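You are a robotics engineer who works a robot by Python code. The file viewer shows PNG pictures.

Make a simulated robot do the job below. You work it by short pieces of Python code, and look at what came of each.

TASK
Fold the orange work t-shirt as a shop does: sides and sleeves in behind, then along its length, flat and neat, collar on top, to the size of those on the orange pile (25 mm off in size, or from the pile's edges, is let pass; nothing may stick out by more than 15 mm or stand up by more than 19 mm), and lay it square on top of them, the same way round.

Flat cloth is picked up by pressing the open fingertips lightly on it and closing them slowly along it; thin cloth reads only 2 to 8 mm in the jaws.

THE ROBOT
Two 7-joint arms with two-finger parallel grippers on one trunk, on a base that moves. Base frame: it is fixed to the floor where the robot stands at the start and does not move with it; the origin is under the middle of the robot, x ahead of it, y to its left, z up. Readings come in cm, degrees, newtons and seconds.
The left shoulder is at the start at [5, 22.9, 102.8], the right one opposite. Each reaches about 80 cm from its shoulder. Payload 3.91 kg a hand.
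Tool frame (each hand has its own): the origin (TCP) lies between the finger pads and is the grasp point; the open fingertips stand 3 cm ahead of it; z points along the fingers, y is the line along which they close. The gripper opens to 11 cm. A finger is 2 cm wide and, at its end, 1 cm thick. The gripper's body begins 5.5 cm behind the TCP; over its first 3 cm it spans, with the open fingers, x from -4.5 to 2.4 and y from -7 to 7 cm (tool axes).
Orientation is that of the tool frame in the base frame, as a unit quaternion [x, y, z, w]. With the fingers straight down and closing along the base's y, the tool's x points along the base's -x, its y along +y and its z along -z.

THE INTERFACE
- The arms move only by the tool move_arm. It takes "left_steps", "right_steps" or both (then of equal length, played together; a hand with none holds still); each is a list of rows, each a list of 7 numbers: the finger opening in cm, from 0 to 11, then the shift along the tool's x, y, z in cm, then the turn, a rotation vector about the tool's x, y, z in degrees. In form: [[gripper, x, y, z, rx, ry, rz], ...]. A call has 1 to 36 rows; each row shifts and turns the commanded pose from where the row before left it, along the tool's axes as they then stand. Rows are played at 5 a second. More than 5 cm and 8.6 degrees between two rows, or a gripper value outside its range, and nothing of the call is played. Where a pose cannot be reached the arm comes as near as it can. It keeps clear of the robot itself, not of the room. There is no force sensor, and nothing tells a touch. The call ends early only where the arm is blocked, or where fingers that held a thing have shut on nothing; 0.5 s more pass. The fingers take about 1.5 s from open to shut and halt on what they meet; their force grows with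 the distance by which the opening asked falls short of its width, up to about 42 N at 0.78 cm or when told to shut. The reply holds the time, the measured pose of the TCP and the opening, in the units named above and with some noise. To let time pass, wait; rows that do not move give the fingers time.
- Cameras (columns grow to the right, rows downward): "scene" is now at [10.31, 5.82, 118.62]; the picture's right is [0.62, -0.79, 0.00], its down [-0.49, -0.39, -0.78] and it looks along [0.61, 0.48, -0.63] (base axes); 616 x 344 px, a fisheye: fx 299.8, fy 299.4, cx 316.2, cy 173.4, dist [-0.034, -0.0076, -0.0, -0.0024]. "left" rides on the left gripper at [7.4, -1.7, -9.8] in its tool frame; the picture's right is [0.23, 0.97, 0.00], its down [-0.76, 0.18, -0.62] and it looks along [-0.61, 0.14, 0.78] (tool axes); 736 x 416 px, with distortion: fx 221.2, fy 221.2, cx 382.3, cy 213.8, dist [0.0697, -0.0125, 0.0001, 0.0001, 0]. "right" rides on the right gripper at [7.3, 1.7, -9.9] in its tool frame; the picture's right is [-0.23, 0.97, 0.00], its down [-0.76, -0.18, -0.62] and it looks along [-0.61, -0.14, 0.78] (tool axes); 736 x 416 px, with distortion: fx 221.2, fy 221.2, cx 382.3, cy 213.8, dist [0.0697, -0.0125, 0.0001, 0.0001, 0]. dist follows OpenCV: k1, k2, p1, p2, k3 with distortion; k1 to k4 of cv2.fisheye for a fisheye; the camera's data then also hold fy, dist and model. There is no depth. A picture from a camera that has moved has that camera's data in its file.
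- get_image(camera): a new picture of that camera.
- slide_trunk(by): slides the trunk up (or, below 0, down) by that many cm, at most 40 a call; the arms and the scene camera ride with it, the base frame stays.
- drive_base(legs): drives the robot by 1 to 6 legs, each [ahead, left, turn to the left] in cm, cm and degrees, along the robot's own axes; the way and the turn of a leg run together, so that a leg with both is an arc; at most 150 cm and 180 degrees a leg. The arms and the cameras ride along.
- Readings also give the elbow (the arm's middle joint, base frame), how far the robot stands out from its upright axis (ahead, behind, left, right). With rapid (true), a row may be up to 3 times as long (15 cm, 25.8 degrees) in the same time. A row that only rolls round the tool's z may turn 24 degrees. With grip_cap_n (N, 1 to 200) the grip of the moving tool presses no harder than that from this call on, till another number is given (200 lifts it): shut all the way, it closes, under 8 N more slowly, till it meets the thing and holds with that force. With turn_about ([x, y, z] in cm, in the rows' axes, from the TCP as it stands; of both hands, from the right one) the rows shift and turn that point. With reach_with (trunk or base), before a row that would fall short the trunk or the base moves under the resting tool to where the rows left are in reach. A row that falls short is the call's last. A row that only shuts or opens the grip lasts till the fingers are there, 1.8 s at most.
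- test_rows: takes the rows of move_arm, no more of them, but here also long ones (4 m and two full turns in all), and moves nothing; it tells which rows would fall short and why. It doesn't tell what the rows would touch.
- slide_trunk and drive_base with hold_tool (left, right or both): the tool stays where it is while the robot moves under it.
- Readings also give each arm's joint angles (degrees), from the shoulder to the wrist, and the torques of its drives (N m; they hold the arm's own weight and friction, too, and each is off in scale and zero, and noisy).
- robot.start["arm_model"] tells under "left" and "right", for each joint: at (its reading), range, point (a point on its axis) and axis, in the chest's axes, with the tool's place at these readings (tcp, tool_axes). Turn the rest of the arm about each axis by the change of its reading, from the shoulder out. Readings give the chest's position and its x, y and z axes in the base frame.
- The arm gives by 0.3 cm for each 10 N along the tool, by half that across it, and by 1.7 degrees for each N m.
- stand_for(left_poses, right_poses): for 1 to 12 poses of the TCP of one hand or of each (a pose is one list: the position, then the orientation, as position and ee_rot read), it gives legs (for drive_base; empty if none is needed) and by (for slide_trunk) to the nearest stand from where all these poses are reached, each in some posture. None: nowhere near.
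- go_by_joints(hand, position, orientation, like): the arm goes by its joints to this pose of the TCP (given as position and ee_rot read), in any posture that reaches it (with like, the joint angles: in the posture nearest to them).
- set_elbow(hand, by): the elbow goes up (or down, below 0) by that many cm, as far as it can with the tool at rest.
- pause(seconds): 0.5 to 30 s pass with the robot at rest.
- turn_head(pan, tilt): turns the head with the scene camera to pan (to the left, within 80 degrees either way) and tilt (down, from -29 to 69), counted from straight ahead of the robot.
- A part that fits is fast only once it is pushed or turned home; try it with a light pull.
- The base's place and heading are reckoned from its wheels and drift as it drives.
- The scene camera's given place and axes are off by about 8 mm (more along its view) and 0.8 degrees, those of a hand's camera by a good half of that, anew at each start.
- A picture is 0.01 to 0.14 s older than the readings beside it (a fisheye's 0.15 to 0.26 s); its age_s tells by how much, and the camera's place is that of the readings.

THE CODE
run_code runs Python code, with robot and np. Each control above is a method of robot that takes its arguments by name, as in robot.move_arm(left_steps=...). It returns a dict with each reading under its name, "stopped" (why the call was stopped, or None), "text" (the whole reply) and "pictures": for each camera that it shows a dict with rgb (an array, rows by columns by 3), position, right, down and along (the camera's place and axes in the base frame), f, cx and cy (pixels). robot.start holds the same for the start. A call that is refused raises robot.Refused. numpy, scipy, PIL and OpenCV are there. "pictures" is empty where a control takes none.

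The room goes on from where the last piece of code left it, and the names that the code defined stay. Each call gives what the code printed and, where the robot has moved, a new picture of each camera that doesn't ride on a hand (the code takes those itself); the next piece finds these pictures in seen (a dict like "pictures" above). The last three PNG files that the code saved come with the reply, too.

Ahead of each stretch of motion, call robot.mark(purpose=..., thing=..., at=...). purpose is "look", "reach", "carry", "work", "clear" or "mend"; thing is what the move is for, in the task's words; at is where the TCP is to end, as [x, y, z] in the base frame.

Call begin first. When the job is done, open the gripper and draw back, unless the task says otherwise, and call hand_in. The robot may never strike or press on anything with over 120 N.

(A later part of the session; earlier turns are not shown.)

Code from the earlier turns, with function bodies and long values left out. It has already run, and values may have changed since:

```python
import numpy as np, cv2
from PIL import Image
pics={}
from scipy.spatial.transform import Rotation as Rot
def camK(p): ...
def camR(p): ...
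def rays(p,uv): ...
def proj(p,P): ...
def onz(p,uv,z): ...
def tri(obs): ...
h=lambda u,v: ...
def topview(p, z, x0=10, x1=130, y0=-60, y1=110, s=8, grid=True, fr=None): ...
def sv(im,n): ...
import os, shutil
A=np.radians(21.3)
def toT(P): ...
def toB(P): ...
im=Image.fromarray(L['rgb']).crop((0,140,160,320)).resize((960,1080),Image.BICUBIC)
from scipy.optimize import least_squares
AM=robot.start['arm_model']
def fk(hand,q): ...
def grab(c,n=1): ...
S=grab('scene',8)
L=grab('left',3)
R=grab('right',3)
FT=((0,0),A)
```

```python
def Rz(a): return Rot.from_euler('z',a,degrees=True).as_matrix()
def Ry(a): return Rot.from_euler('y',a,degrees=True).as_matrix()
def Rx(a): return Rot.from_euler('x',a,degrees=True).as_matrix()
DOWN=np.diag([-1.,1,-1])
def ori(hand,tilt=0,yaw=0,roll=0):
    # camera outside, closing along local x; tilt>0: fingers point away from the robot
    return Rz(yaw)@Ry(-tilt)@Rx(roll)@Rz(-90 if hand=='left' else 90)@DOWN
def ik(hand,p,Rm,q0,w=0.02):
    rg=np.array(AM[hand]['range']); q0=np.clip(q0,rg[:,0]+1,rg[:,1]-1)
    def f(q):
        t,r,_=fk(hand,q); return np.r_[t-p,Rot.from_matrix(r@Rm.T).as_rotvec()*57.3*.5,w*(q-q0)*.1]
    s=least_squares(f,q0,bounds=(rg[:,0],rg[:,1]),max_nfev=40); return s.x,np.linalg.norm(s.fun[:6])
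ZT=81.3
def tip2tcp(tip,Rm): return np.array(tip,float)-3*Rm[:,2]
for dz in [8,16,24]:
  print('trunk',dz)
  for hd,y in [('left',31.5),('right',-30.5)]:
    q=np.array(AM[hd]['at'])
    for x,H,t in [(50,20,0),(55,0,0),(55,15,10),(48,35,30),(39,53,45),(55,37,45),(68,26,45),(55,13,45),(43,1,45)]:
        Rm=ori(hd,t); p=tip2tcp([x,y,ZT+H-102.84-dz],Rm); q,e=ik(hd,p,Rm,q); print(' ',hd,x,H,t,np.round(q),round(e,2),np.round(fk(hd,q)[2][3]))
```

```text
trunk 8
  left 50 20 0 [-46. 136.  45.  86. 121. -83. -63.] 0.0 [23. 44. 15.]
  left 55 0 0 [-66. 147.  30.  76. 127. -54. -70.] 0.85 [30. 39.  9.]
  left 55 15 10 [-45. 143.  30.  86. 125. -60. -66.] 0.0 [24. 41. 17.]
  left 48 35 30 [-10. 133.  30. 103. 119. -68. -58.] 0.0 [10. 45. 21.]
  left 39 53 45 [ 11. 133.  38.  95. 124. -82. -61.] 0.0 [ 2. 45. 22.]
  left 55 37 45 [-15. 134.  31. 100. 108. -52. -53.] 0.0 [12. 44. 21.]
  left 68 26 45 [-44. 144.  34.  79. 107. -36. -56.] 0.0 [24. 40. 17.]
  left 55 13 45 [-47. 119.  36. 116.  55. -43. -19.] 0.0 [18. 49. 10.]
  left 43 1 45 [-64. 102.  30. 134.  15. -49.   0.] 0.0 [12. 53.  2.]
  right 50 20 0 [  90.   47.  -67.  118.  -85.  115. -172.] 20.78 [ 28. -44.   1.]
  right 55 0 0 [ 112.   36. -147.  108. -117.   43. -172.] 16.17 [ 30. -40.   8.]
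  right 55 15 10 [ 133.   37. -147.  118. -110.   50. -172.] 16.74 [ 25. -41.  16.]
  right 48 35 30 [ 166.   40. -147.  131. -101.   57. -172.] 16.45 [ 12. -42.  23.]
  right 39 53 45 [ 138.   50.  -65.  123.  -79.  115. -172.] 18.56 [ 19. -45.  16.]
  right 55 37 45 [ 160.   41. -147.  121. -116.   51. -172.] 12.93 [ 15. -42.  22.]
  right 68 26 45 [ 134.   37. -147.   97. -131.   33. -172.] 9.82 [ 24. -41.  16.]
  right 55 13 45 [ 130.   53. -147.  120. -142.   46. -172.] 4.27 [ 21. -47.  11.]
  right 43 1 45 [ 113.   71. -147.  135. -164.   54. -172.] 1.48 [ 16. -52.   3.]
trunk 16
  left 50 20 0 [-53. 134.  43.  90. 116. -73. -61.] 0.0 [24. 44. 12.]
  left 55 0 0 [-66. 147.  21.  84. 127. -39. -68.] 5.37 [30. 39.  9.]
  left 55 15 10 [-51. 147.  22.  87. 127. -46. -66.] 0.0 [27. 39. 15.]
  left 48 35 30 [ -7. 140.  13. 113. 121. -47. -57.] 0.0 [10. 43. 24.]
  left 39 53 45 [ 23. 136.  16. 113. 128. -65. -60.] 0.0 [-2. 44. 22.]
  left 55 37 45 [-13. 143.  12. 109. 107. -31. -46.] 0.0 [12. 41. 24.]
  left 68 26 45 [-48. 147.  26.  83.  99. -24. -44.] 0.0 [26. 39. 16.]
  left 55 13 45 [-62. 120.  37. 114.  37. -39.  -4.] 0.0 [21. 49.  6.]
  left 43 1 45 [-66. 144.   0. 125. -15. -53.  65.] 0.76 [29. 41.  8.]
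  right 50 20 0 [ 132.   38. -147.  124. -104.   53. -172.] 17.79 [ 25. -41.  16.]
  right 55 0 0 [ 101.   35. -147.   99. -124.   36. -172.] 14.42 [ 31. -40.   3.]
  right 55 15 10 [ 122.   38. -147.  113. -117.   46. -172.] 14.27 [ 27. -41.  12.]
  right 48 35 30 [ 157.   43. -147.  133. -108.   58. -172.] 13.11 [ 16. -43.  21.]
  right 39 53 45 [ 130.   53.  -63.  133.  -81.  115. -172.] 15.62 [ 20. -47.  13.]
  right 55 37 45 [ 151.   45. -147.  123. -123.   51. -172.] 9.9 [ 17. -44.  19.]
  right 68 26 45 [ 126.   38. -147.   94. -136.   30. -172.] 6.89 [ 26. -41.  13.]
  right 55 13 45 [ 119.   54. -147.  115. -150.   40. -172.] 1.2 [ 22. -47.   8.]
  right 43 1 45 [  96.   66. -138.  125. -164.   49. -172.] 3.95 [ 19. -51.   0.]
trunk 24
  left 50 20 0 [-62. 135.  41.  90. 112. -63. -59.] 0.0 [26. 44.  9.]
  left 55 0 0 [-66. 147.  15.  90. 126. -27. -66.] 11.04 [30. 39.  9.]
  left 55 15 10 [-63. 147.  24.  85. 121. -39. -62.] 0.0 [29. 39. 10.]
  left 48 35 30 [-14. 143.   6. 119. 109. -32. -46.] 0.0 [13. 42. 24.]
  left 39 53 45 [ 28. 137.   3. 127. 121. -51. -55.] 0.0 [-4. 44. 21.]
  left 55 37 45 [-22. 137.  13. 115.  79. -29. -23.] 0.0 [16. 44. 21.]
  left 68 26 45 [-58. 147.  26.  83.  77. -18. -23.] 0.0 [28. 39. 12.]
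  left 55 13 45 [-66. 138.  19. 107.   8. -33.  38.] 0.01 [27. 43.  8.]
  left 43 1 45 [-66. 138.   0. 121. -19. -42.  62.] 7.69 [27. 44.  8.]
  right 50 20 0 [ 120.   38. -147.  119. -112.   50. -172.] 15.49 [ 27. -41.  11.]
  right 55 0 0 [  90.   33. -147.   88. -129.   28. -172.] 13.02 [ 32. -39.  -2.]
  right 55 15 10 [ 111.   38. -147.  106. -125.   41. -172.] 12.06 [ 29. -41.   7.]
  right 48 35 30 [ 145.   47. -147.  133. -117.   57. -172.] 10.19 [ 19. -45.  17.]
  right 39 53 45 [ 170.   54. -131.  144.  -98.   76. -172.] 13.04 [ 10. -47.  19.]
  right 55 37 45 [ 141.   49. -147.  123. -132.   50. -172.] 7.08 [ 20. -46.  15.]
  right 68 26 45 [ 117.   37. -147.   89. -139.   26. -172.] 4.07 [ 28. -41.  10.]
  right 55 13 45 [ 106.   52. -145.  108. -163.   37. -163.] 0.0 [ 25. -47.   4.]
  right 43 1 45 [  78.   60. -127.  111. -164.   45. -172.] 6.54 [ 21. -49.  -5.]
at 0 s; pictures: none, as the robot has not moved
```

```python
def fkJ(hand,q):
    m=AM[hand]; Rm=np.eye(3); t=np.zeros(3); pts=[];ax=[]
    for i in range(7):
        p=np.array(m['point'][i]); a=np.array(m['axis'][i]); a=a/np.linalg.norm(a)
        pts.append(Rm@p+t); ax.append(Rm@a)
        th=np.radians(q[i]-m['at'][i]); K=np.array([[0,-a[2],a[1]],[a[2],0,-a[0]],[-a[1],a[0],0]])
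        Ri=np.eye(3)+np.sin(th)*K+(1-np.cos(th))*K@K
        t=Rm@(p-Ri@p)+t; Rm=Rm@Ri
    T=Rm@np.array(m['tcp'])+t; pts=np.array(pts); ax=np.array(ax)
    return T,Rm@np.array(m['tool_axes']).T,pts,np.r_[np.cross(ax,T-pts).T,ax.T*25]
def ik2(hand,p,Rm,q0,n=60,center=.15):
    rg=np.array(AM[hand]['range']); q=np.clip(np.array(q0,float),rg[:,0],rg[:,1])
    for k in range(n):
        T,r,pts,J=fkJ(hand,q); e=np.r_[p-T,25*Rot.from_matrix(Rm@r.T).as_rotvec()]
        Ji=J.T@np.linalg.inv(J@J.T+1.0*np.eye(6)); dq=np.degrees(Ji@e)
        g=np.exp(-(q-rg[:,0])/15)-np.exp(-(rg[:,1]-q)/15)
        if k<n-8: dq+=(np.eye(7)-Ji@J)@g*center*100
        dq*=min(1,15/(abs(dq).max()+1e-9)); q=np.clip(q+dq,rg[:,0],rg[:,1])
    T,r,pts,J=fkJ(hand,q); e=np.r_[p-T,25*Rot.from_matrix(Rm@r.T).as_rotvec()]
    return q,np.linalg.norm(e),min((q-rg[:,0]).min(),(rg[:,1]-q).min()),pts[3]
rng=np.random.default_rng(0)
def fams(hand,p,Rm,N=40):
    rg=np.array(AM[hand]['range']); out=[]
    for _ in range(N):
        q,e,m,el=ik2(hand,p,Rm,rng.uniform(rg[:,0],rg[:,1]),n=90)
        if e<.1 and not any(abs(q-o[0]).max()<35 for o in out): out.append((q,m,el))
    return out
for hd,y in [('left',31.5),('right',-30.5)]:
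    Rm=ori(hd,0); p=tip2tcp([55,y,ZT-102.84-12],Rm)
    for q,m,el in fams(hd,p,Rm): print(hd,np.round(q),round(m),np.round(el))
```

```text
left [  98.  -19.  127.   71. -111.  -60. -134.] 4 [35. 14.  3.]
left [  70.   44.  -78.   71. -103.   83.  116.] 32 [27. 43. -8.]
left [ 60.  41. -60.  71.  66. -91. -66.] 24 [ 27.  42. -11.]
left [ 56. -18.  52.  71. 130. 100.  53.] 5 [ 30.  15. -16.]
left [ 98. -19. 128.  71.  69.  60.  46.] 4 [35. 15.  3.]
left [ 82.  44. -98.  71.  89. -75. -63.] 40 [28. 43. -4.]
right [ 54. -19.  49.  71. 132. 102.  54.] 4 [ 30. -14. -16.]
right [ 74.  43. -86.  71. -99.  80. 118.] 35 [ 28. -43.  -6.]
right [ 81.  43. -97.  71.  88. -76. -61.] 39 [ 29. -43.  -4.]
right [ 99. -19. 129.  71.  68.  59.  47.] 4 [ 35. -14.   3.]
at 0 s; pictures: none, as the robot has not moved
```

```python
QL=[82,44,-98,71,89,-75,-63]; QR=[74,43,-86,71,-99,80,118]
for dz in [10,18]:
  print('trunk',dz)
  for hd,y,q in [('left',31.5,QL),('right',-30.5,QR)]:
    for x,H,t in [(50,20,0),(55,0,0),(55,15,10),(48,35,30),(39,53,45),(55,37,45),(68,26,45),(55,13,45),(43,1,45)]:
        Rm=ori(hd,t); p=tip2tcp([x,y,ZT+H-102.84-dz],Rm); q,e,m,el=ik2(hd,p,Rm,q,n=30); print(' ',hd,x,H,t,np.round(q),round(e,2),round(m),np.round(el))
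    s=1 if hd=='left' else -1
    for yaw,cx,cy,H,t in [(60,48,-20,15,0),(60,48,-20,0,0),(50,48,-15,20,10),(30,52,-8,40,30),(0,60,0,42,45),(0,72,0,37,45),(0,56,0,21,45),(0,41,0,5,45)]:
        Rm=ori(hd,t,yaw); c=np.array([cx,cy,ZT+H-102.84-dz])+Rz(yaw)@[0,11*s,0]; q,e,m,el=ik2(hd,tip2tcp(c,Rm),Rm,q,n=40); print('  2',hd,yaw,cx,H,t,np.round(q),round(e,2),round(m),np.round(el))
```

```text
trunk 10
  left 50 20 0 [ 112.   53. -103.   87.  103.  -95.  -57.] 0.0 20 [24. 46.  7.]
  left 55 0 0 [  86.   45. -102.   72.   92.  -75.  -62.] 0.0 40 [28. 43. -2.]
  left 55 15 10 [102.  53. -98.  86.  92. -83. -56.] 0.0 32 [25. 46.  4.]
  left 48 35 30 [126.  64. -92. 106.  94. -93. -48.] 0.0 22 [17. 50.  9.]
  left 39 53 45 [ 149.   61.  -84.  100.  100. -106.  -49.] 0.0 9 [14. 49. 15.]
  left 55 37 45 [122.  62. -91. 103.  81. -79. -49.] 0.0 36 [19. 49.  9.]
  left 68 26 45 [103.  49. -92.  80.  72. -61. -54.] 0.0 54 [26. 45.  5.]
  left 55 13 45 [ 88.  71. -93. 116.  50. -57. -32.] 0.0 28 [17. 51. -1.]
  left 43 1 45 [ 63.  82. -97. 132.  14. -51.  -8.] 0.0 12 [10. 53. -3.]
  2 left 60 48 15 0 [102. -11. -93.  76. 103. -88.  56.] 0.0 12 [34. 15.  6.]
  2 left 60 48 0 0 [ 82. -11. -99.  74.  84. -81.  56.] 0.0 12 [35. 15. -5.]
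  2 left 50 48 20 10 [ 117.   -4. -100.   85.  111.  -89.   45.] 0.0 19 [33. 19. 13.]
  2 left 30 52 40 30 [ 141.    4. -104.   78.  111.  -98.    5.] 0.0 17 [25. 23. 24.]
  2 left 0 60 42 45 [128.  26. -96.  82.  85. -80. -33.] 0.0 35 [28. 35. 17.]
  2 left 0 72 37 45 [113.  13. -92.  51.  78. -71. -50.] 0.0 36 [33. 28. 12.]
  2 left 0 56 21 45 [106.  36. -99. 111.  57. -76.  -8.] 0.0 33 [30. 39.  7.]
  2 left 0 41 5 45 [  83.   36. -110.  137.   24.  -91.   19.] 0.0 7 [31. 40. -4.]
  right 50 20 0 [ 110.   52. -100.   88.  -78.   96.  125.] 0.0 19 [ 25. -46.   7.]
  right 55 0 0 [  86.   44. -102.   73.  -88.   75.  119.] 0.0 40 [ 29. -43.  -2.]
  right 55 15 10 [103.  52. -99.  87. -88.  83. 125.] 0.0 32 [ 25. -46.   4.]
  right 48 35 30 [127.  63. -93. 106. -86.  93. 133.] 0.0 22 [ 18. -50.  10.]
  right 39 53 45 [150.  60. -85. 101. -79. 106. 133.] 0.0 9 [ 14. -49.  15.]
  right 55 37 45 [122.  61. -91. 103. -99.  79. 133.] 0.0 36 [ 19. -49.   9.]
  right 68 26 45 [ 104.   48.  -93.   81. -108.   61.  127.] 0.0 45 [ 26. -45.   5.]
  right 55 13 45 [  83.   69.  -87.  117. -131.   59.  149.] 0.0 23 [ 18. -51.  -1.]
  right 43 1 45 [  28.   79.  -60.  133. -164.   55.  165.] 0.16 0 [ 10. -53.  -6.]
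  2 right 60 48 15 0 [ 98.  36. -94.  68. -84.  93.  62.] 0.0 22 [ 31. -40.   4.]
  2 right 60 48 0 0 [ 84.  35. -99.  66. -89.  77.  61.] 0.0 38 [ 31. -39.  -3.]
  2 right 50 48 20 10 [107.  40. -98.  78. -76.  86.  77.] 0.0 29 [ 29. -41.   7.]
  2 right 30 52 40 30 [125.  37. -93.  74. -73.  84. 101.] 0.0 31 [ 27. -40.  15.]
  2 right 0 60 42 45 [127.  26. -96.  82. -96.  80. 147.] 0.0 25 [ 28. -35.  17.]
  2 right 0 72 37 45 [ 114.   13.  -94.   51. -101.   71.  131.] 0.0 36 [ 33. -28.  12.]
  2 right 0 56 21 45 [  82.   34.  -72.  111. -134.   91.  160.] 0.0 12 [ 32. -39.  -3.]
  2 right 0 41 5 45 [  50.   39.  -79.  137. -164.  100.  172.] 2.11 0 [ 25. -41. -16.]
trunk 18
  left 50 20 0 [100.  55. -99.  90.  96. -89. -55.] 0.0 26 [24. 47.  3.]
  left 55 0 0 [ 75.  41. -99.  65.  87. -69. -65.] 0.0 46 [29. 42. -7.]
  left 55 15 10 [ 90.  53. -95.  87.  84. -77. -55.] 0.0 38 [25. 46. -0.]
  left 48 35 30 [111.  70. -86. 115.  85. -87. -45.] 0.0 28 [17. 51.  5.]
  left 39 53 45 [ 137.   71.  -78.  117.   97. -102.  -43.] 0.0 13 [13. 51.  9.]
  left 55 37 45 [110.  67. -90. 111.  73. -73. -44.] 0.0 33 [18. 51.  5.]
  left 68 26 45 [ 93.  51. -91.  83.  64. -55. -49.] 0.0 56 [26. 46.  1.]
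  left 55 13 45 [ 75.  68. -93. 113.  37. -50. -24.] 0.0 31 [18. 51. -4.]
  left 43 1 45 [ 48.  74. -94. 122.  -1. -47.   2.] 0.0 22 [13. 52. -7.]
  2 left 60 48 15 0 [ 89. -10. -93.  77.  89. -87.  57.] 0.0 13 [35. 15. -1.]
  2 left 60 48 0 0 [ 68. -12. -98.  67.  71. -79.  52.] 0.0 11 [ 33.  14. -11.]
  2 left 50 48 20 10 [ 105.   -4. -101.   88.   99.  -87.   50.] 0.0 19 [35. 19.  7.]
  2 left 30 52 40 30 [ 134.    7. -105.   90.  105.  -92.   16.] 0.0 23 [28. 25. 21.]
  2 left 0 60 42 45 [121.  30. -98.  93.  77. -75. -24.] 0.0 40 [29. 37. 14.]
  2 left 0 72 37 45 [106.  18. -94.  62.  70. -67. -41.] 0.0 41 [34. 30.  8.]
  2 left 0 56 21 45 [  93.   36. -100.  112.   44.  -74.   -4.] 0.0 32 [31. 39.  1.]
  2 left 0 41 5 45 [  61.   38. -105.  128.    7.  -88.   12.] 0.0 16 [ 27.  40. -13.]
  right 50 20 0 [ 96.  54. -94.  91. -86.  91. 127.] 0.0 24 [ 25. -47.   2.]
  right 55 0 0 [ 75.  40. -97.  65. -94.  69. 117.] 0.0 46 [ 29. -41.  -7.]
  right 55 15 10 [ 90.  52. -95.  87. -96.  77. 126.] 0.0 38 [ 26. -46.  -0.]
  right 48 35 30 [112.  69. -87. 115. -95.  87. 137.] 0.0 28 [ 17. -51.   5.]
  right 39 53 45 [139.  69. -80. 117. -82. 102. 139.] 0.0 13 [ 13. -51.  10.]
  right 55 37 45 [ 110.   66.  -90.  112. -108.   73.  138.] 0.0 32 [ 18. -50.   5.]
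  right 68 26 45 [  93.   50.  -91.   84. -117.   55.  132.] 0.0 40 [ 26. -45.   1.]
  right 55 13 45 [  61.   67.  -77.  113. -144.   54.  152.] 0.0 20 [ 18. -51.  -6.]
  right 43 1 45 [ -15.   47.  -14.  122. -164.   53.  132.] 2.68 0 [  1. -45. -21.]
  2 right 60 48 15 0 [ 83.  36. -82.  69. -97.  91.  62.] 0.0 24 [ 31. -40.  -3.]
  2 right 60 48 0 0 [ 72.  31. -90.  57. -98.  73.  58.] 0.0 42 [ 31. -37.  -9.]
  2 right 50 48 20 10 [ 94.  42. -92.  81. -86.  81.  79.] 0.0 34 [ 29. -42.   1.]
  2 right 30 52 40 30 [113.  43. -88.  86. -82.  79. 106.] 0.0 36 [ 27. -42.  10.]
  2 right 0 60 42 45 [ 114.   30.  -89.   93. -109.   81.  154.] 0.0 18 [ 30. -37.  11.]
  2 right 0 72 37 45 [ 104.   18.  -90.   62. -113.   69.  138.] 0.0 34 [ 34. -30.   7.]
  2 right 0 56 21 45 [  67.   33.  -69.  112. -148.   89.  158.] 0.0 14 [ 30. -38. -10.]
  2 right 0 41 5 45 [  44.   40.  -87.  129. -164.   89.  172.] 8.34 0 [ 23. -41. -18.]
at 0 s; pictures: none, as the robot has not moved
```

```python
ST={'r':robot.start}
def show(r,keys=('time_s','stopped','left_position','right_position','left_gripper_width','right_gripper_width','robot x, y, heading','chest position')):
    ST['r']=r
    print({k:r.get(k) for k in keys})
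def leg_to(uv,headT):
    x,y,hd=ST['r']['robot x, y, heading']; tgt=toB([uv[0],uv[1],0]); th=np.degrees(A)+headT-hd
    d=Rz(-hd)@(tgt-[x,y,0]); d=Rz(-th/2)@d/np.sinc(np.radians(th)/2/np.pi)
    return [float(d[0]),float(d[1]),float(th)]
lg=leg_to((11,13.5),0); print(lg)
robot.mark(purpose='reach',thing='orange work t-shirt',at=[float(v) for v in toB([66.5,45,100])])
show(robot.drive_base(legs=[lg]))
show(robot.slide_trunk(by=14))
r=robot.turn_head(pan=0,tilt=48); show(r); print(r['text'])
```

```text
[8.60867680164507, 15.651327651929774, 21.5]
{'time_s': 2.2, 'stopped': None, 'left_position': [25.92, 72.17, 104.46], 'right_position': [37.35, 32.07, 113.87], 'left_gripper_width': 11.0, 'right_gripper_width': 11.0, 'robot x, y, heading': [5.79, 16.49, 21.3], 'chest position': [5.77, 16.31, 102.83]}
{'time_s': 4.5, 'stopped': None, 'left_position': [25.92, 72.19, 118.39], 'right_position': [37.41, 32.08, 127.8], 'left_gripper_width': 11.0, 'right_gripper_width': 11.0, 'robot x, y, heading': [5.8, 16.52, 21.4], 'chest position': [5.78, 16.35, 116.83]}
{'time_s': 6.0, 'stopped': None, 'left_position': [25.92, 72.2, 118.49], 'right_position': [37.35, 32.1, 127.86], 'left_gripper_width': 11.0, 'right_gripper_width': 11.0, 'robot x, y, heading': [5.8, 16.52, 21.4], 'chest position': [5.77, 16.34, 116.83]}
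time_s: 6.0
left_position: [25.92, 72.2, 118.49]
left_ee_rot: [-0.187, 0.982, -0.001, 0.002]
left_gripper_width: 11.0
left_joint angles: [-12.3, 118.4, 25.6, 91.6, 118.4, -99.3, 13.6]
left_joint torques: [8.26, 9.0, 5.4, -3.23, 0.08, -0.01, 0.01]
left_elbow: [-3.1, 66.31, 131.58]
right_position: [37.35, 32.1, 127.86]
right_ee_rot: [-0.186, 0.983, -0.005, 0.001]
right_gripper_width: 11.0
right_joint angles: [143.8, 5.6, -102.3, 77.9, -36.9, 97.5, -110.5]
right_joint torques: [9.02, 3.88, 3.13, -4.38, -0.1, -0.13, 0.11]
right_elbow: [36.59, 2.7, 141.6]
trunk travel left (down, up): [-38.8, 11.5]
robot x, y, heading: [5.8, 16.52, 21.4]
stands out: [44.0, 30.0, 56.0, 30.0]
chest position: [5.77, 16.34, 116.83]
chest axes: [[0.9307, 0.3659, 0.0], [-0.3659, 0.9307, 0.0], [0.0, 0.0, 1.0]]
head pan, tilt: [0.0, 48.0]
at 6 s; pictures: scene
```

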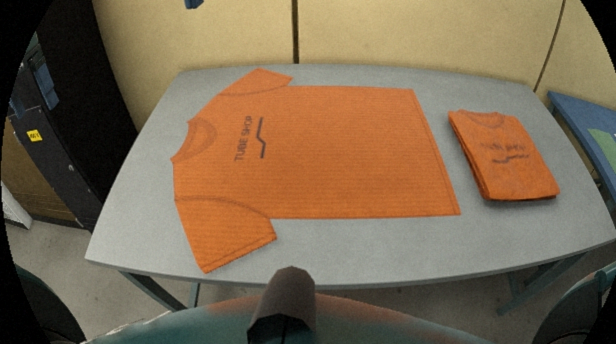

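```python
S1=grab('scene',8); L1=grab('left',3); R1=grab('right',3)
print({k:v for k,v in S1.items() if k!='rgb'})
def big(p,n,k=2):
    im=Image.fromarray(p['rgb']); im.resize((im.width*k,im.height*k),Image.BICUBIC).save(n+'.png')
sv(topview(S1,81.6,35,125,-60,70,s=10,fr=FT),'t1')
big(L1,'l1'); big(R1,'r1')
```

```text
{'position': array([ 16.49,  20.56, 131.17]), 'right': array([ 0.37, -0.93,  0.  ]), 'down': array([-0.69, -0.27, -0.67]), 'along': array([ 0.62,  0.25, -0.74]), 'f': 299.8, 'cx': 316.2, 'cy': 173.4, 'fy': 299.4, 'dist': array([-0.03, -0.01, -0.  , -0.  ]), 'model': 'fisheye', 'age_s': 0.203}
at 6 s; pictures: t1.png, l1.png, r1.png
```

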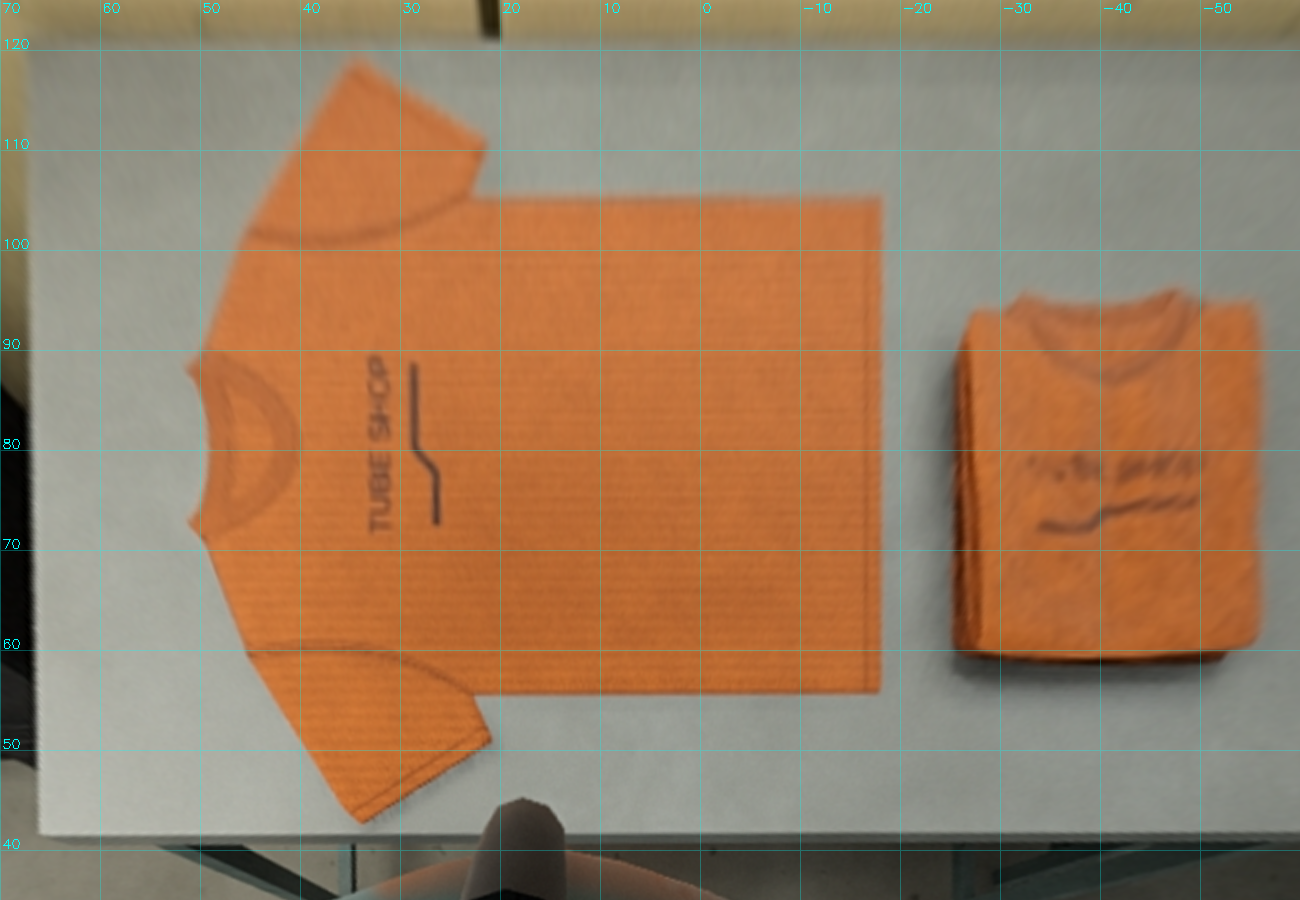

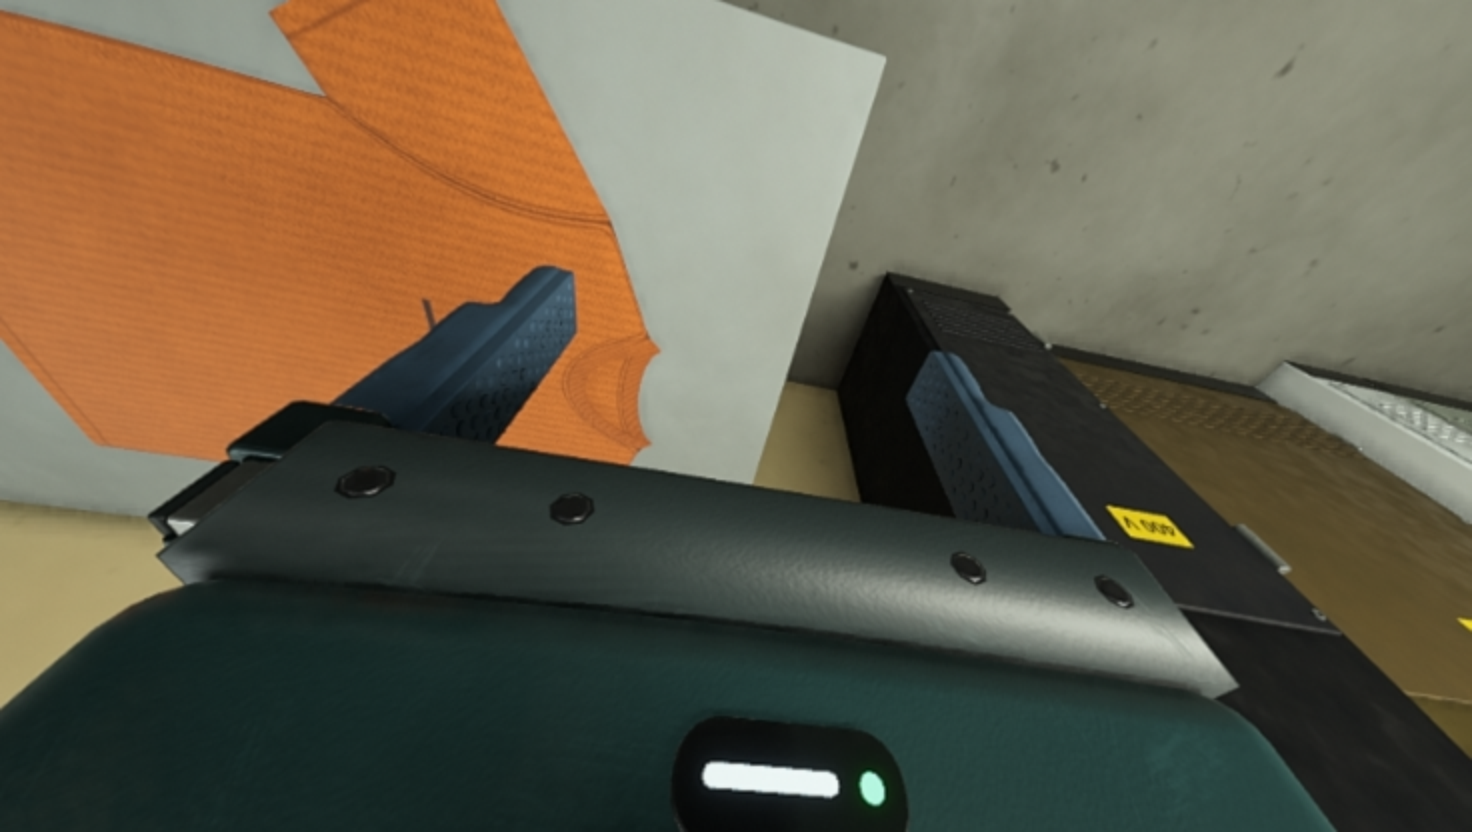

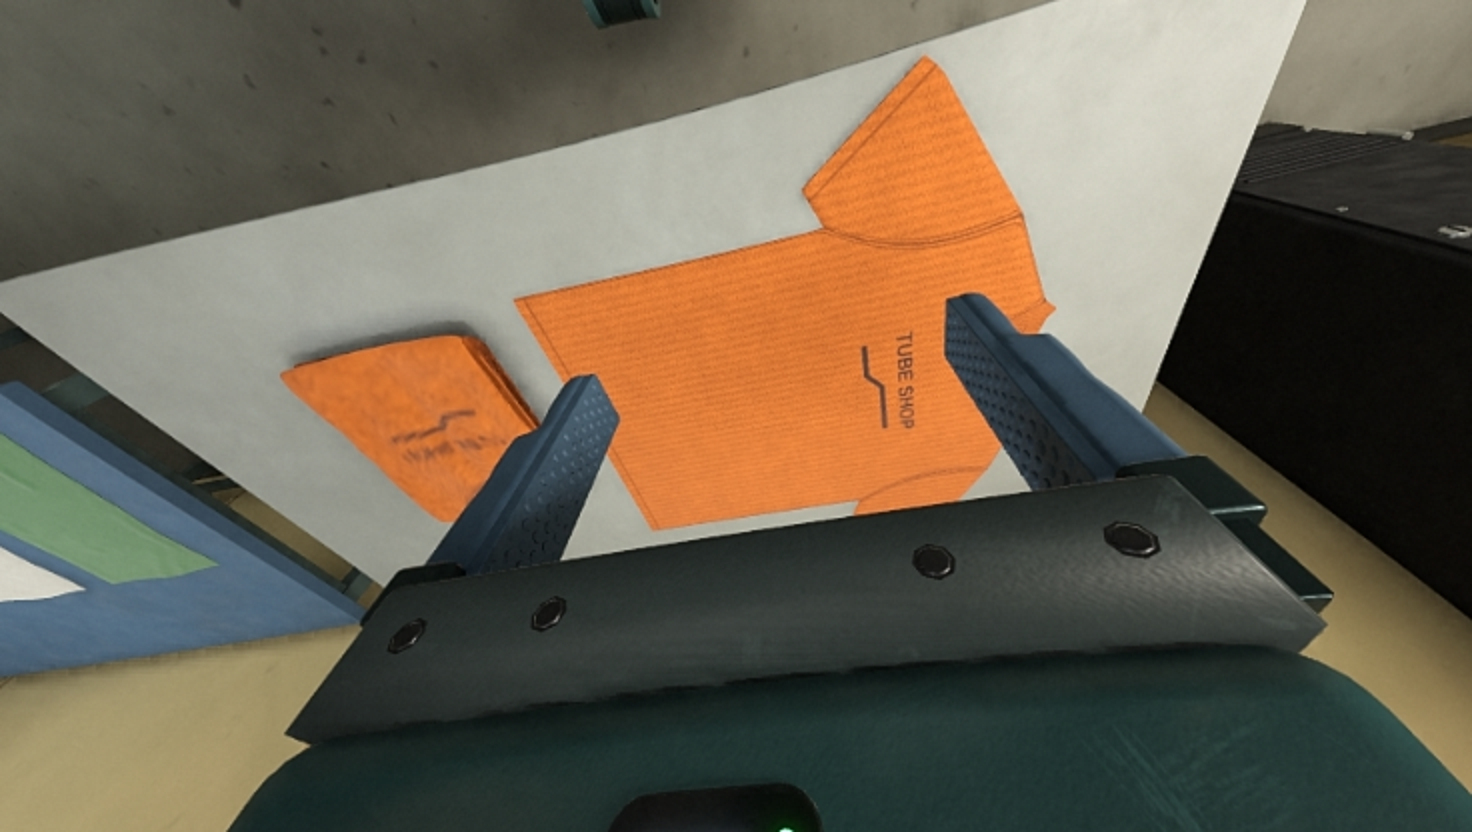

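```python
RA=Rz(np.degrees(A))
def chest():
    r=ST['r']; return np.array(r['chest position']),np.array(r['chest axes']).T
def solve(hand,tipT,RT,q0):
    c,Rc=chest(); Rb=RA@RT; pb=tip2tcp(toB(tipT),Rb)
    q,e,m,el=ik2(hand,Rc.T@(pb-c),Rc.T@Rb,q0); return pb,Rot.from_matrix(Rb).as_quat(),q,e,m
for hd,v in [('left',46),('right',-16)]:
    pb,qt,q,e,m=solve(hd,[66.5,v,ZT+15],ori(hd),[90,50,-99,85,92,-82,-58]); print(hd,pb,qt,np.round(q),e,m)
    q0=np.array(ST['r'][hd+'_joint angles']); c,Rc=chest()
    print(np.round([toT(c+Rc@fkJ(hd,q0+(q-q0)*s)[0]) for s in np.linspace(0,1,7)]).tolist())
    robot.mark(purpose='reach',thing='orange work t-shirt',at=pb.tolist())
    try: show(robot.go_by_joints(hand=hd,position=pb.tolist(),orientation=qt.tolist(),like=q.tolist()))
    except robot.Refused as ex: print('refused',ex)
    print(ST['r'][hd+'_joint angles'])
S2=grab('scene',6); L2=grab('left',3); R2=grab('right',3)
big(S2,'s'); big(L2,'l'); big(R2,'r')
```

```text
left [45.25 67.01 99.3 ] [0.56 0.83 0.   0.  ] [  99.   47. -102.   74.   97.  -87.  -64.] 4.0275770142186666e-14 28.403903302291326
[[50.0, 58.0, 119.0], [48.0, 65.0, 113.0], [48.0, 66.0, 106.0], [51.0, 63.0, 99.0], [57.0, 56.0, 95.0], [62.0, 49.0, 96.0], [67.0, 46.0, 99.0]]
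{'time_s': 10.0, 'stopped': None, 'left_position': [45.19, 67.08, 99.34], 'right_position': [37.36, 32.09, 127.88], 'left_gripper_width': 11.0, 'right_gripper_width': 11.0, 'robot x, y, heading': [5.8, 16.52, 21.4], 'chest position': [5.79, 16.34, 116.71]}
[96.4, 47.2, -97.5, 73.6, 95.1, -88.4, -64.1]
right [67.77  9.25 99.3 ] [ 0.83 -0.56  0.    0.  ] [  99.   44. -102.   76.   98.  -86.  -59.] 2.924882818533152e-14 28.834946880725425
[[46.0, 16.0, 128.0], [48.0, 24.0, 131.0], [57.0, 25.0, 139.0], [72.0, 17.0, 139.0], [82.0, 3.0, 128.0], [79.0, -9.0, 111.0], [67.0, -16.0, 99.0]]
{'time_s': 14.9, 'stopped': None, 'left_position': [45.19, 67.09, 99.27], 'right_position': [67.78, 9.26, 99.27], 'left_gripper_width': 11.0, 'right_gripper_width': 11.0, 'robot x, y, heading': [5.8, 16.52, 21.4], 'chest position': [5.78, 16.35, 116.84]}
[100.6, 43.6, -104.8, 75.9, 99.2, -84.9, -58.7]
at 15 s; pictures: scene, s.png, l.png, r.png
```

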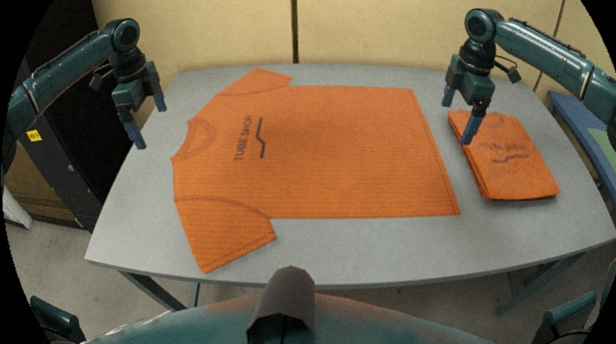

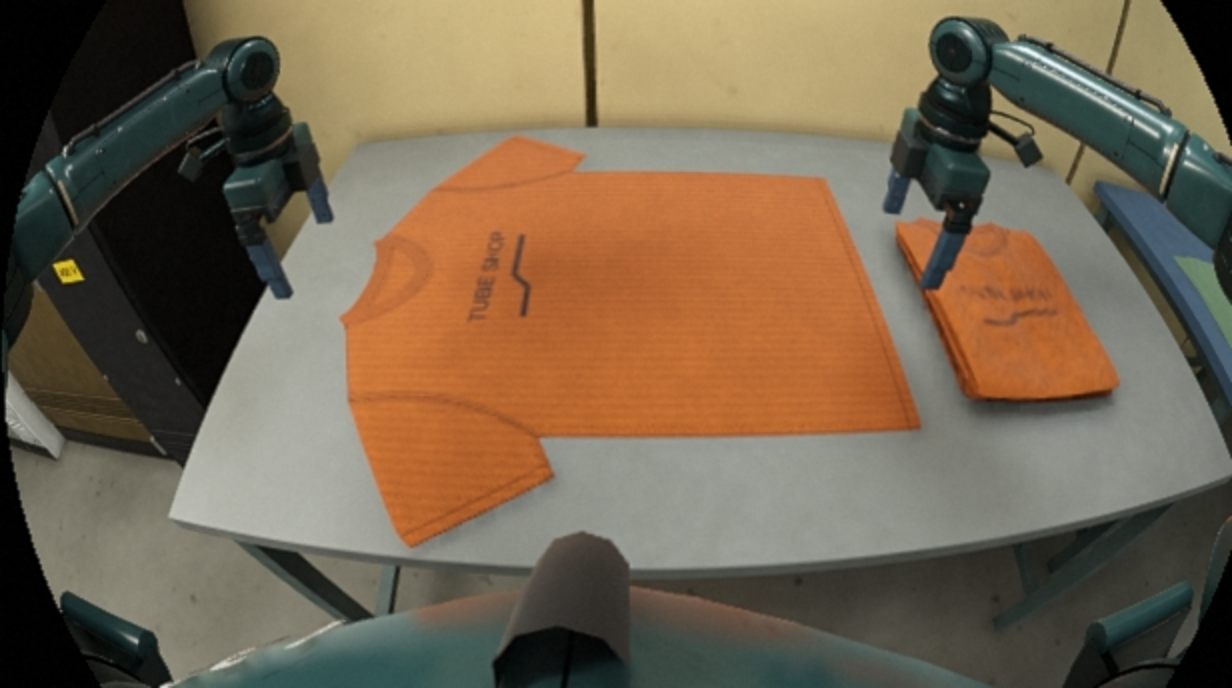

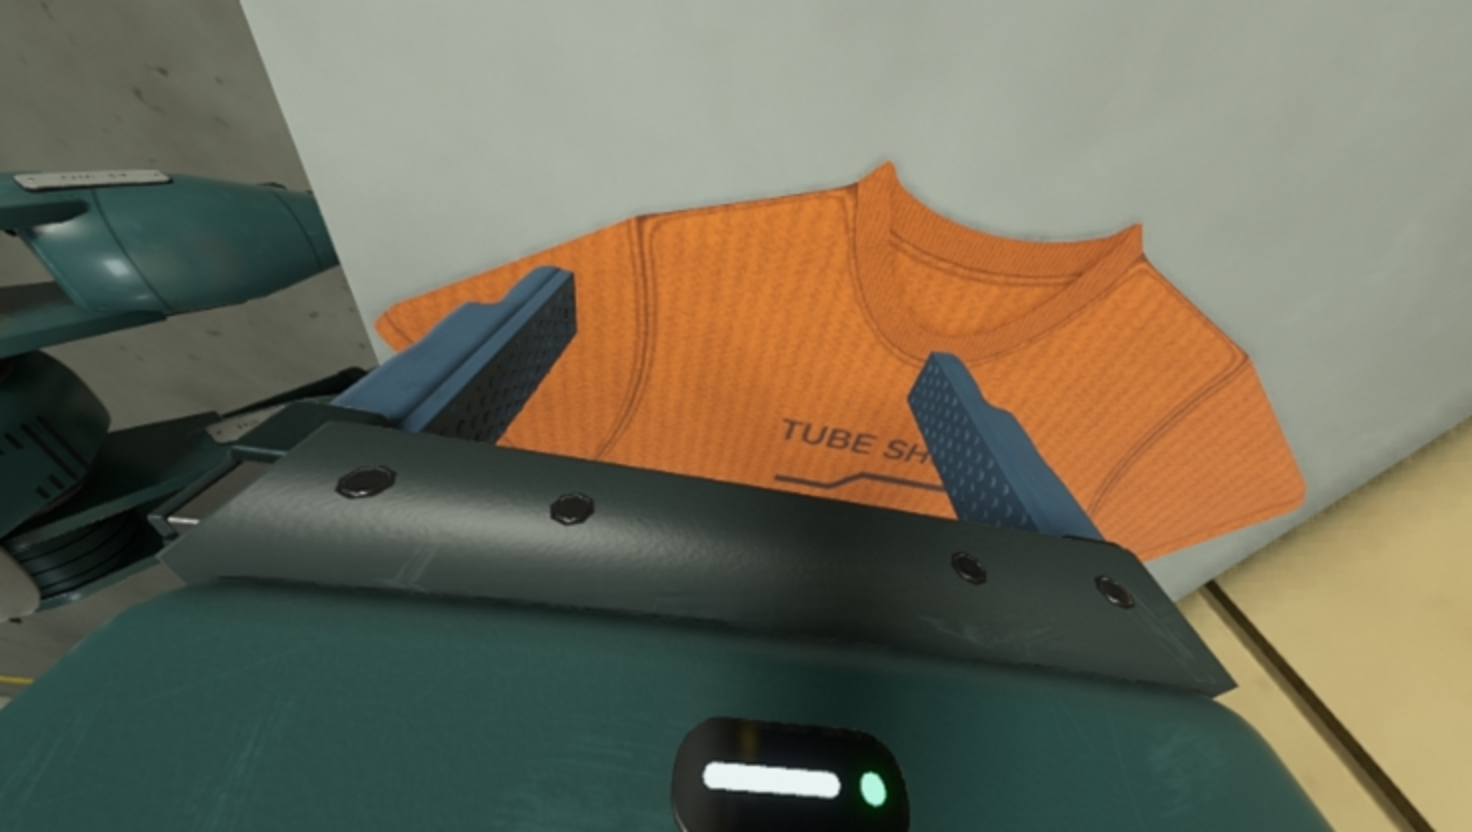

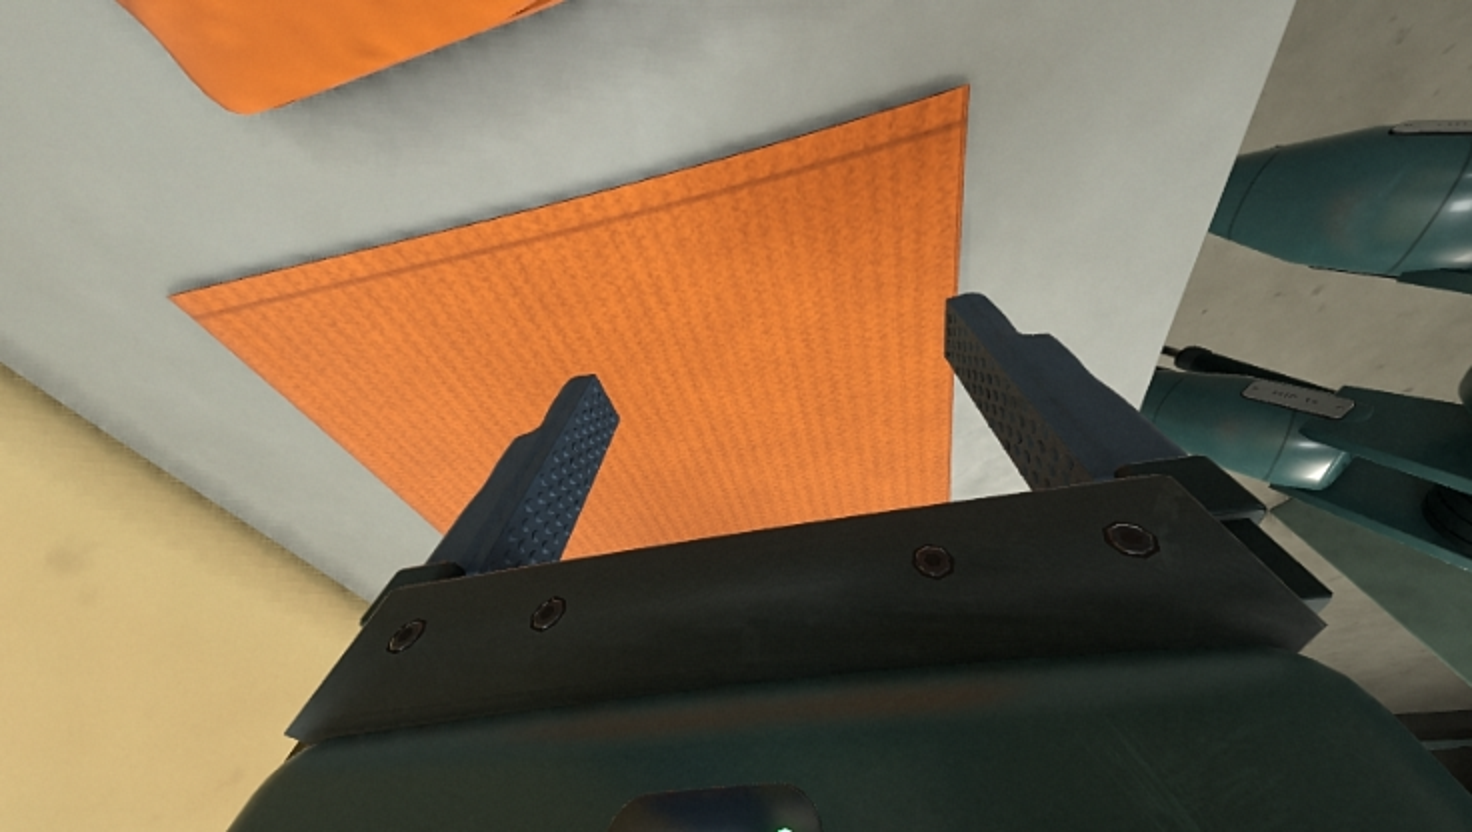

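```python
OB={ 'S0':(S,'scene',0,dict(hn=(955,413),an=(556,340),ln=(555,371),cn=(418,235),cf=(470,188),tn=(395,399),hf=(912,205),lf=(685,154),g0=(582,251),g1=(605,199))),
'S2':(S2,'scene',1,dict(hn=(921,429),hf=(826,178),an=(539,436),ln=(554,477),tn=(410,547),sn=(349,401),cn=(340,319),cf=(374,242),tf=(516,136),lf=(585,155),af=(577,171),sf=(437,189),g0=(524,317),g1=(522,236),TC=(168,517))),
'L0':(L,'left',0,dict(hn=(165,314),an=(693,244),ln=(647,177),sn=(1009,249),cn=(1050,391),g0=(773,422))),
'R0':(R,'right',0,dict(hn=(802,401),an=(1235,165),ln=(1204,127),g0=(1288,305),g1=(1310,404))),
'L1':(L1,'left',1,dict(ln=(270,13),an=(326,96),sn=(609,221),cn=(660,351),cf=(651,443),hf=(98,444),g0=(426,299),TC=(885,58))),
'R1':(R1,'right',1,dict(hn=(514,299),hf=(654,530),an=(823,229),ln=(803,191),tn=(927,56),sn=(1023,214),cn=(1056,308),g0=(864,346),g1=(885,428),af=(858,501))),
'L2':(L2,'left',1,dict(cn=(890,160),cf=(1140,224),sn=(638,216),sf=(1248,357),g0=(775,478))),
'R2':(R2,'right',1,dict(hn=(969,85),hf=(167,296)))}
def corr(p,m,od=None,e=None):
    q=dict(p); Rc=camR(p); pos=p['position']+Rc.T@m[:3]; Rc=Rot.from_rotvec(np.radians(m[3:])).as_matrix()@Rc
    if e is not None: pos=pos+e[:3]; Rc=Rc@Rot.from_rotvec(np.radians(e[3:])).as_matrix().T
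    if od is not None: Q=Rz(od[2]); pos=Q@pos+[od[0],od[1],0]; Rc=Rc@Q.T
    q['position']=pos; q['right'],q['down'],q['along']=Rc; return q
rd=ST['r']
def tool(r,hd): return np.array(r[hd+'_position']),Rot.from_quat(r[hd+'_ee_rot']).as_matrix()
FO={'left':(L2,[((1,-5.5,3),(573,271)),((-1,-5.5,3),(577,331)),((1,5.5,3),(932,353)),((-1,5.5,3),(907,398))]),
    'right':(R2,[((1,-5.5,3),(596,375)),((-1,-5.5,3),(620,418)),((1,5.5,3),(946,298)),((-1,5.5,3),(945,356))])}
for hd,(p,ls) in FO.items():
    t,Rm=tool(rd,hd); print(hd,[(np.round(proj(p,t+Rm@a)[0]*2+.5).tolist(),b) for a,b in ls])
names=sorted({n for o in OB.values() for n in o[3]}); shots=list(OB); cams=['scene','left','right']
X0=np.array([onz(S2,[h(*OB['S2'][3][n])],81.5)[0][:2] for n in names])
def unpack(x): return x[:18].reshape(3,6),x[18:21],x[21],x[22:22+6*len(shots)].reshape(-1,6),x[22+6*len(shots):].reshape(-1,2)
def res(x):
    M,od,z,E,X=unpack(x); out=[]
    for i,k in enumerate(shots):
        p,c,st,o=OB[k]; q=corr(p,M[cams.index(c)],od if st==0 else None,E[i])
        P=[[*X[names.index(n)],z-(.3 if n=='TC' else 0)] for n in o]; out.append(((proj(q,P)-[h(*v) for v in o.values()])/.8).ravel())
        out.append(E[i]/([.1]*3+[.1]*3 if c=='scene' else [.2]*3+[.2]*3))
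    out+= [M[0]/[.4,.4,.7,.5,.5,.5],M[1]/[.25,.25,.35,.3,.3,.3],M[2]/[.25,.25,.35,.3,.3,.3],od/[.6,.6,.5]]
    return np.concatenate(out)
s=least_squares(res,np.r_[np.zeros(21),81.5,np.zeros(6*len(shots)),X0.ravel()])
M,od,zs,E,X=unpack(s.x); cov=np.linalg.inv(s.jac.T@s.jac)
print('cost',s.cost,len(s.fun),'z',zs,np.sqrt(cov[21,21])); print(M,od); print(E)
for n,x in zip(names,X): print(n,toT([*x,zs]))
```

```text
left [([595.0, 305.0], (573, 271)), ([595.0, 362.0], (577, 331)), ([932.0, 377.0], (932, 353)), ([906.0, 422.0], (907, 398))]
right [([600.0, 372.0], (596, 375)), ([625.0, 419.0], (620, 418)), ([939.0, 300.0], (946, 298)), ([938.0, 358.0], (945, 356))]
cost 25.8844812962611 191 z 80.18275358101312 0.26449051383829775
[[ 0.89  0.41 -0.11  0.58 -0.39 -0.3 ]
 [ 0.14  0.42  0.52  0.25  0.15 -0.17]
 [-0.13  0.02 -0.11 -0.02 -0.25 -0.17]] [-0.03 -0.15 -0.26]
[[ 0.01 -0.03 -0.02 -0.    0.03 -0.02]
 [ 0.   -0.03  0.01 -0.02 -0.01  0.  ]
 [ 0.07  0.11  0.04 -0.01 -0.04 -0.06]
 [-0.11 -0.    0.07  0.08  0.01  0.1 ]
 [-0.04  0.09  0.1   0.04 -0.05  0.02]
 [-0.1   0.05 -0.01  0.11  0.09  0.09]
 [ 0.04 -0.23 -0.11 -0.01 -0.01 -0.06]
 [ 0.1   0.21 -0.02  0.1  -0.05 -0.18]]
TC [41.51 66.07 80.18]
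af [105.19  20.8   80.18]
an [55.24 21.46 80.18]
cf [88.08 50.08 80.18]
cn [72.56 50.15 80.18]
g0 [72.36 24.92 80.18]
g1 [88.22 27.04 80.18]
hf [104.64 -20.21  80.18]
hn [ 55.17 -19.92  80.18]
lf [110.54  19.69  80.18]
ln [50.66 19.58 80.18]
sf [101.77  43.88  80.18]
sn [59.17 44.2  80.18]
tf [118.3   32.72  80.18]
tn [42.29 33.16 80.18]
at 15 s; pictures: none, as the robot has not moved
```

```python
def crop(p,u,v,w=40,k=8):
    # u,v in 2x coords; returns crop with ticks in 2x coords
    im=cv2.resize(p['rgb'],None,fx=k,fy=k,interpolation=cv2.INTER_CUBIC); f=k/2
    im=cv2.copyMakeBorder(im,400,400,400,400,cv2.BORDER_CONSTANT)
    c=im[int((v-w)*f)+400:int((v+w)*f)+400,int((u-w)*f)+400:int((u+w)*f)+400].copy()
    c=np.clip((c/255.)**.7*255,0,255).astype(np.uint8)
    for a in range(int(np.ceil((u-w)/20)*20),u+w,20):
        x=int((a+.5-u+w)*f); cv2.line(c,(x,0),(x,8),(0,255,255),1); cv2.putText(c,str(a),(x-12,20),0,.4,(0,255,255),1)
    for a in range(int(np.ceil((v-w)/20)*20),v+w,20):
        y=int((a+.5-v+w)*f); cv2.line(c,(0,y),(8,y),(0,255,255),1); cv2.putText(c,str(a),(10,y+4),0,.4,(0,255,255),1)
    return c
sv(np.vstack([np.hstack([crop(L2,560,300,55),crop(L2,935,375,55),crop(S2,300,250,55)]),np.hstack([crop(R2,595,400,55),crop(R2,965,325,55),crop(S2,915,245,55)])]),'f')
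for hd in ['left','right']:
    t,Rm=tool(rd,hd); print(hd,[np.round(proj(corr(S2,M[0]),t+Rm@a)[0]*2+.5).tolist() for a in [(0,-6,3),(0,6,3)]])
```

```text
left [[286.0, 292.0], [327.0, 218.0]]
right [[891.0, 213.0], [929.0, 288.0]]
at 15 s; pictures: f.png
```

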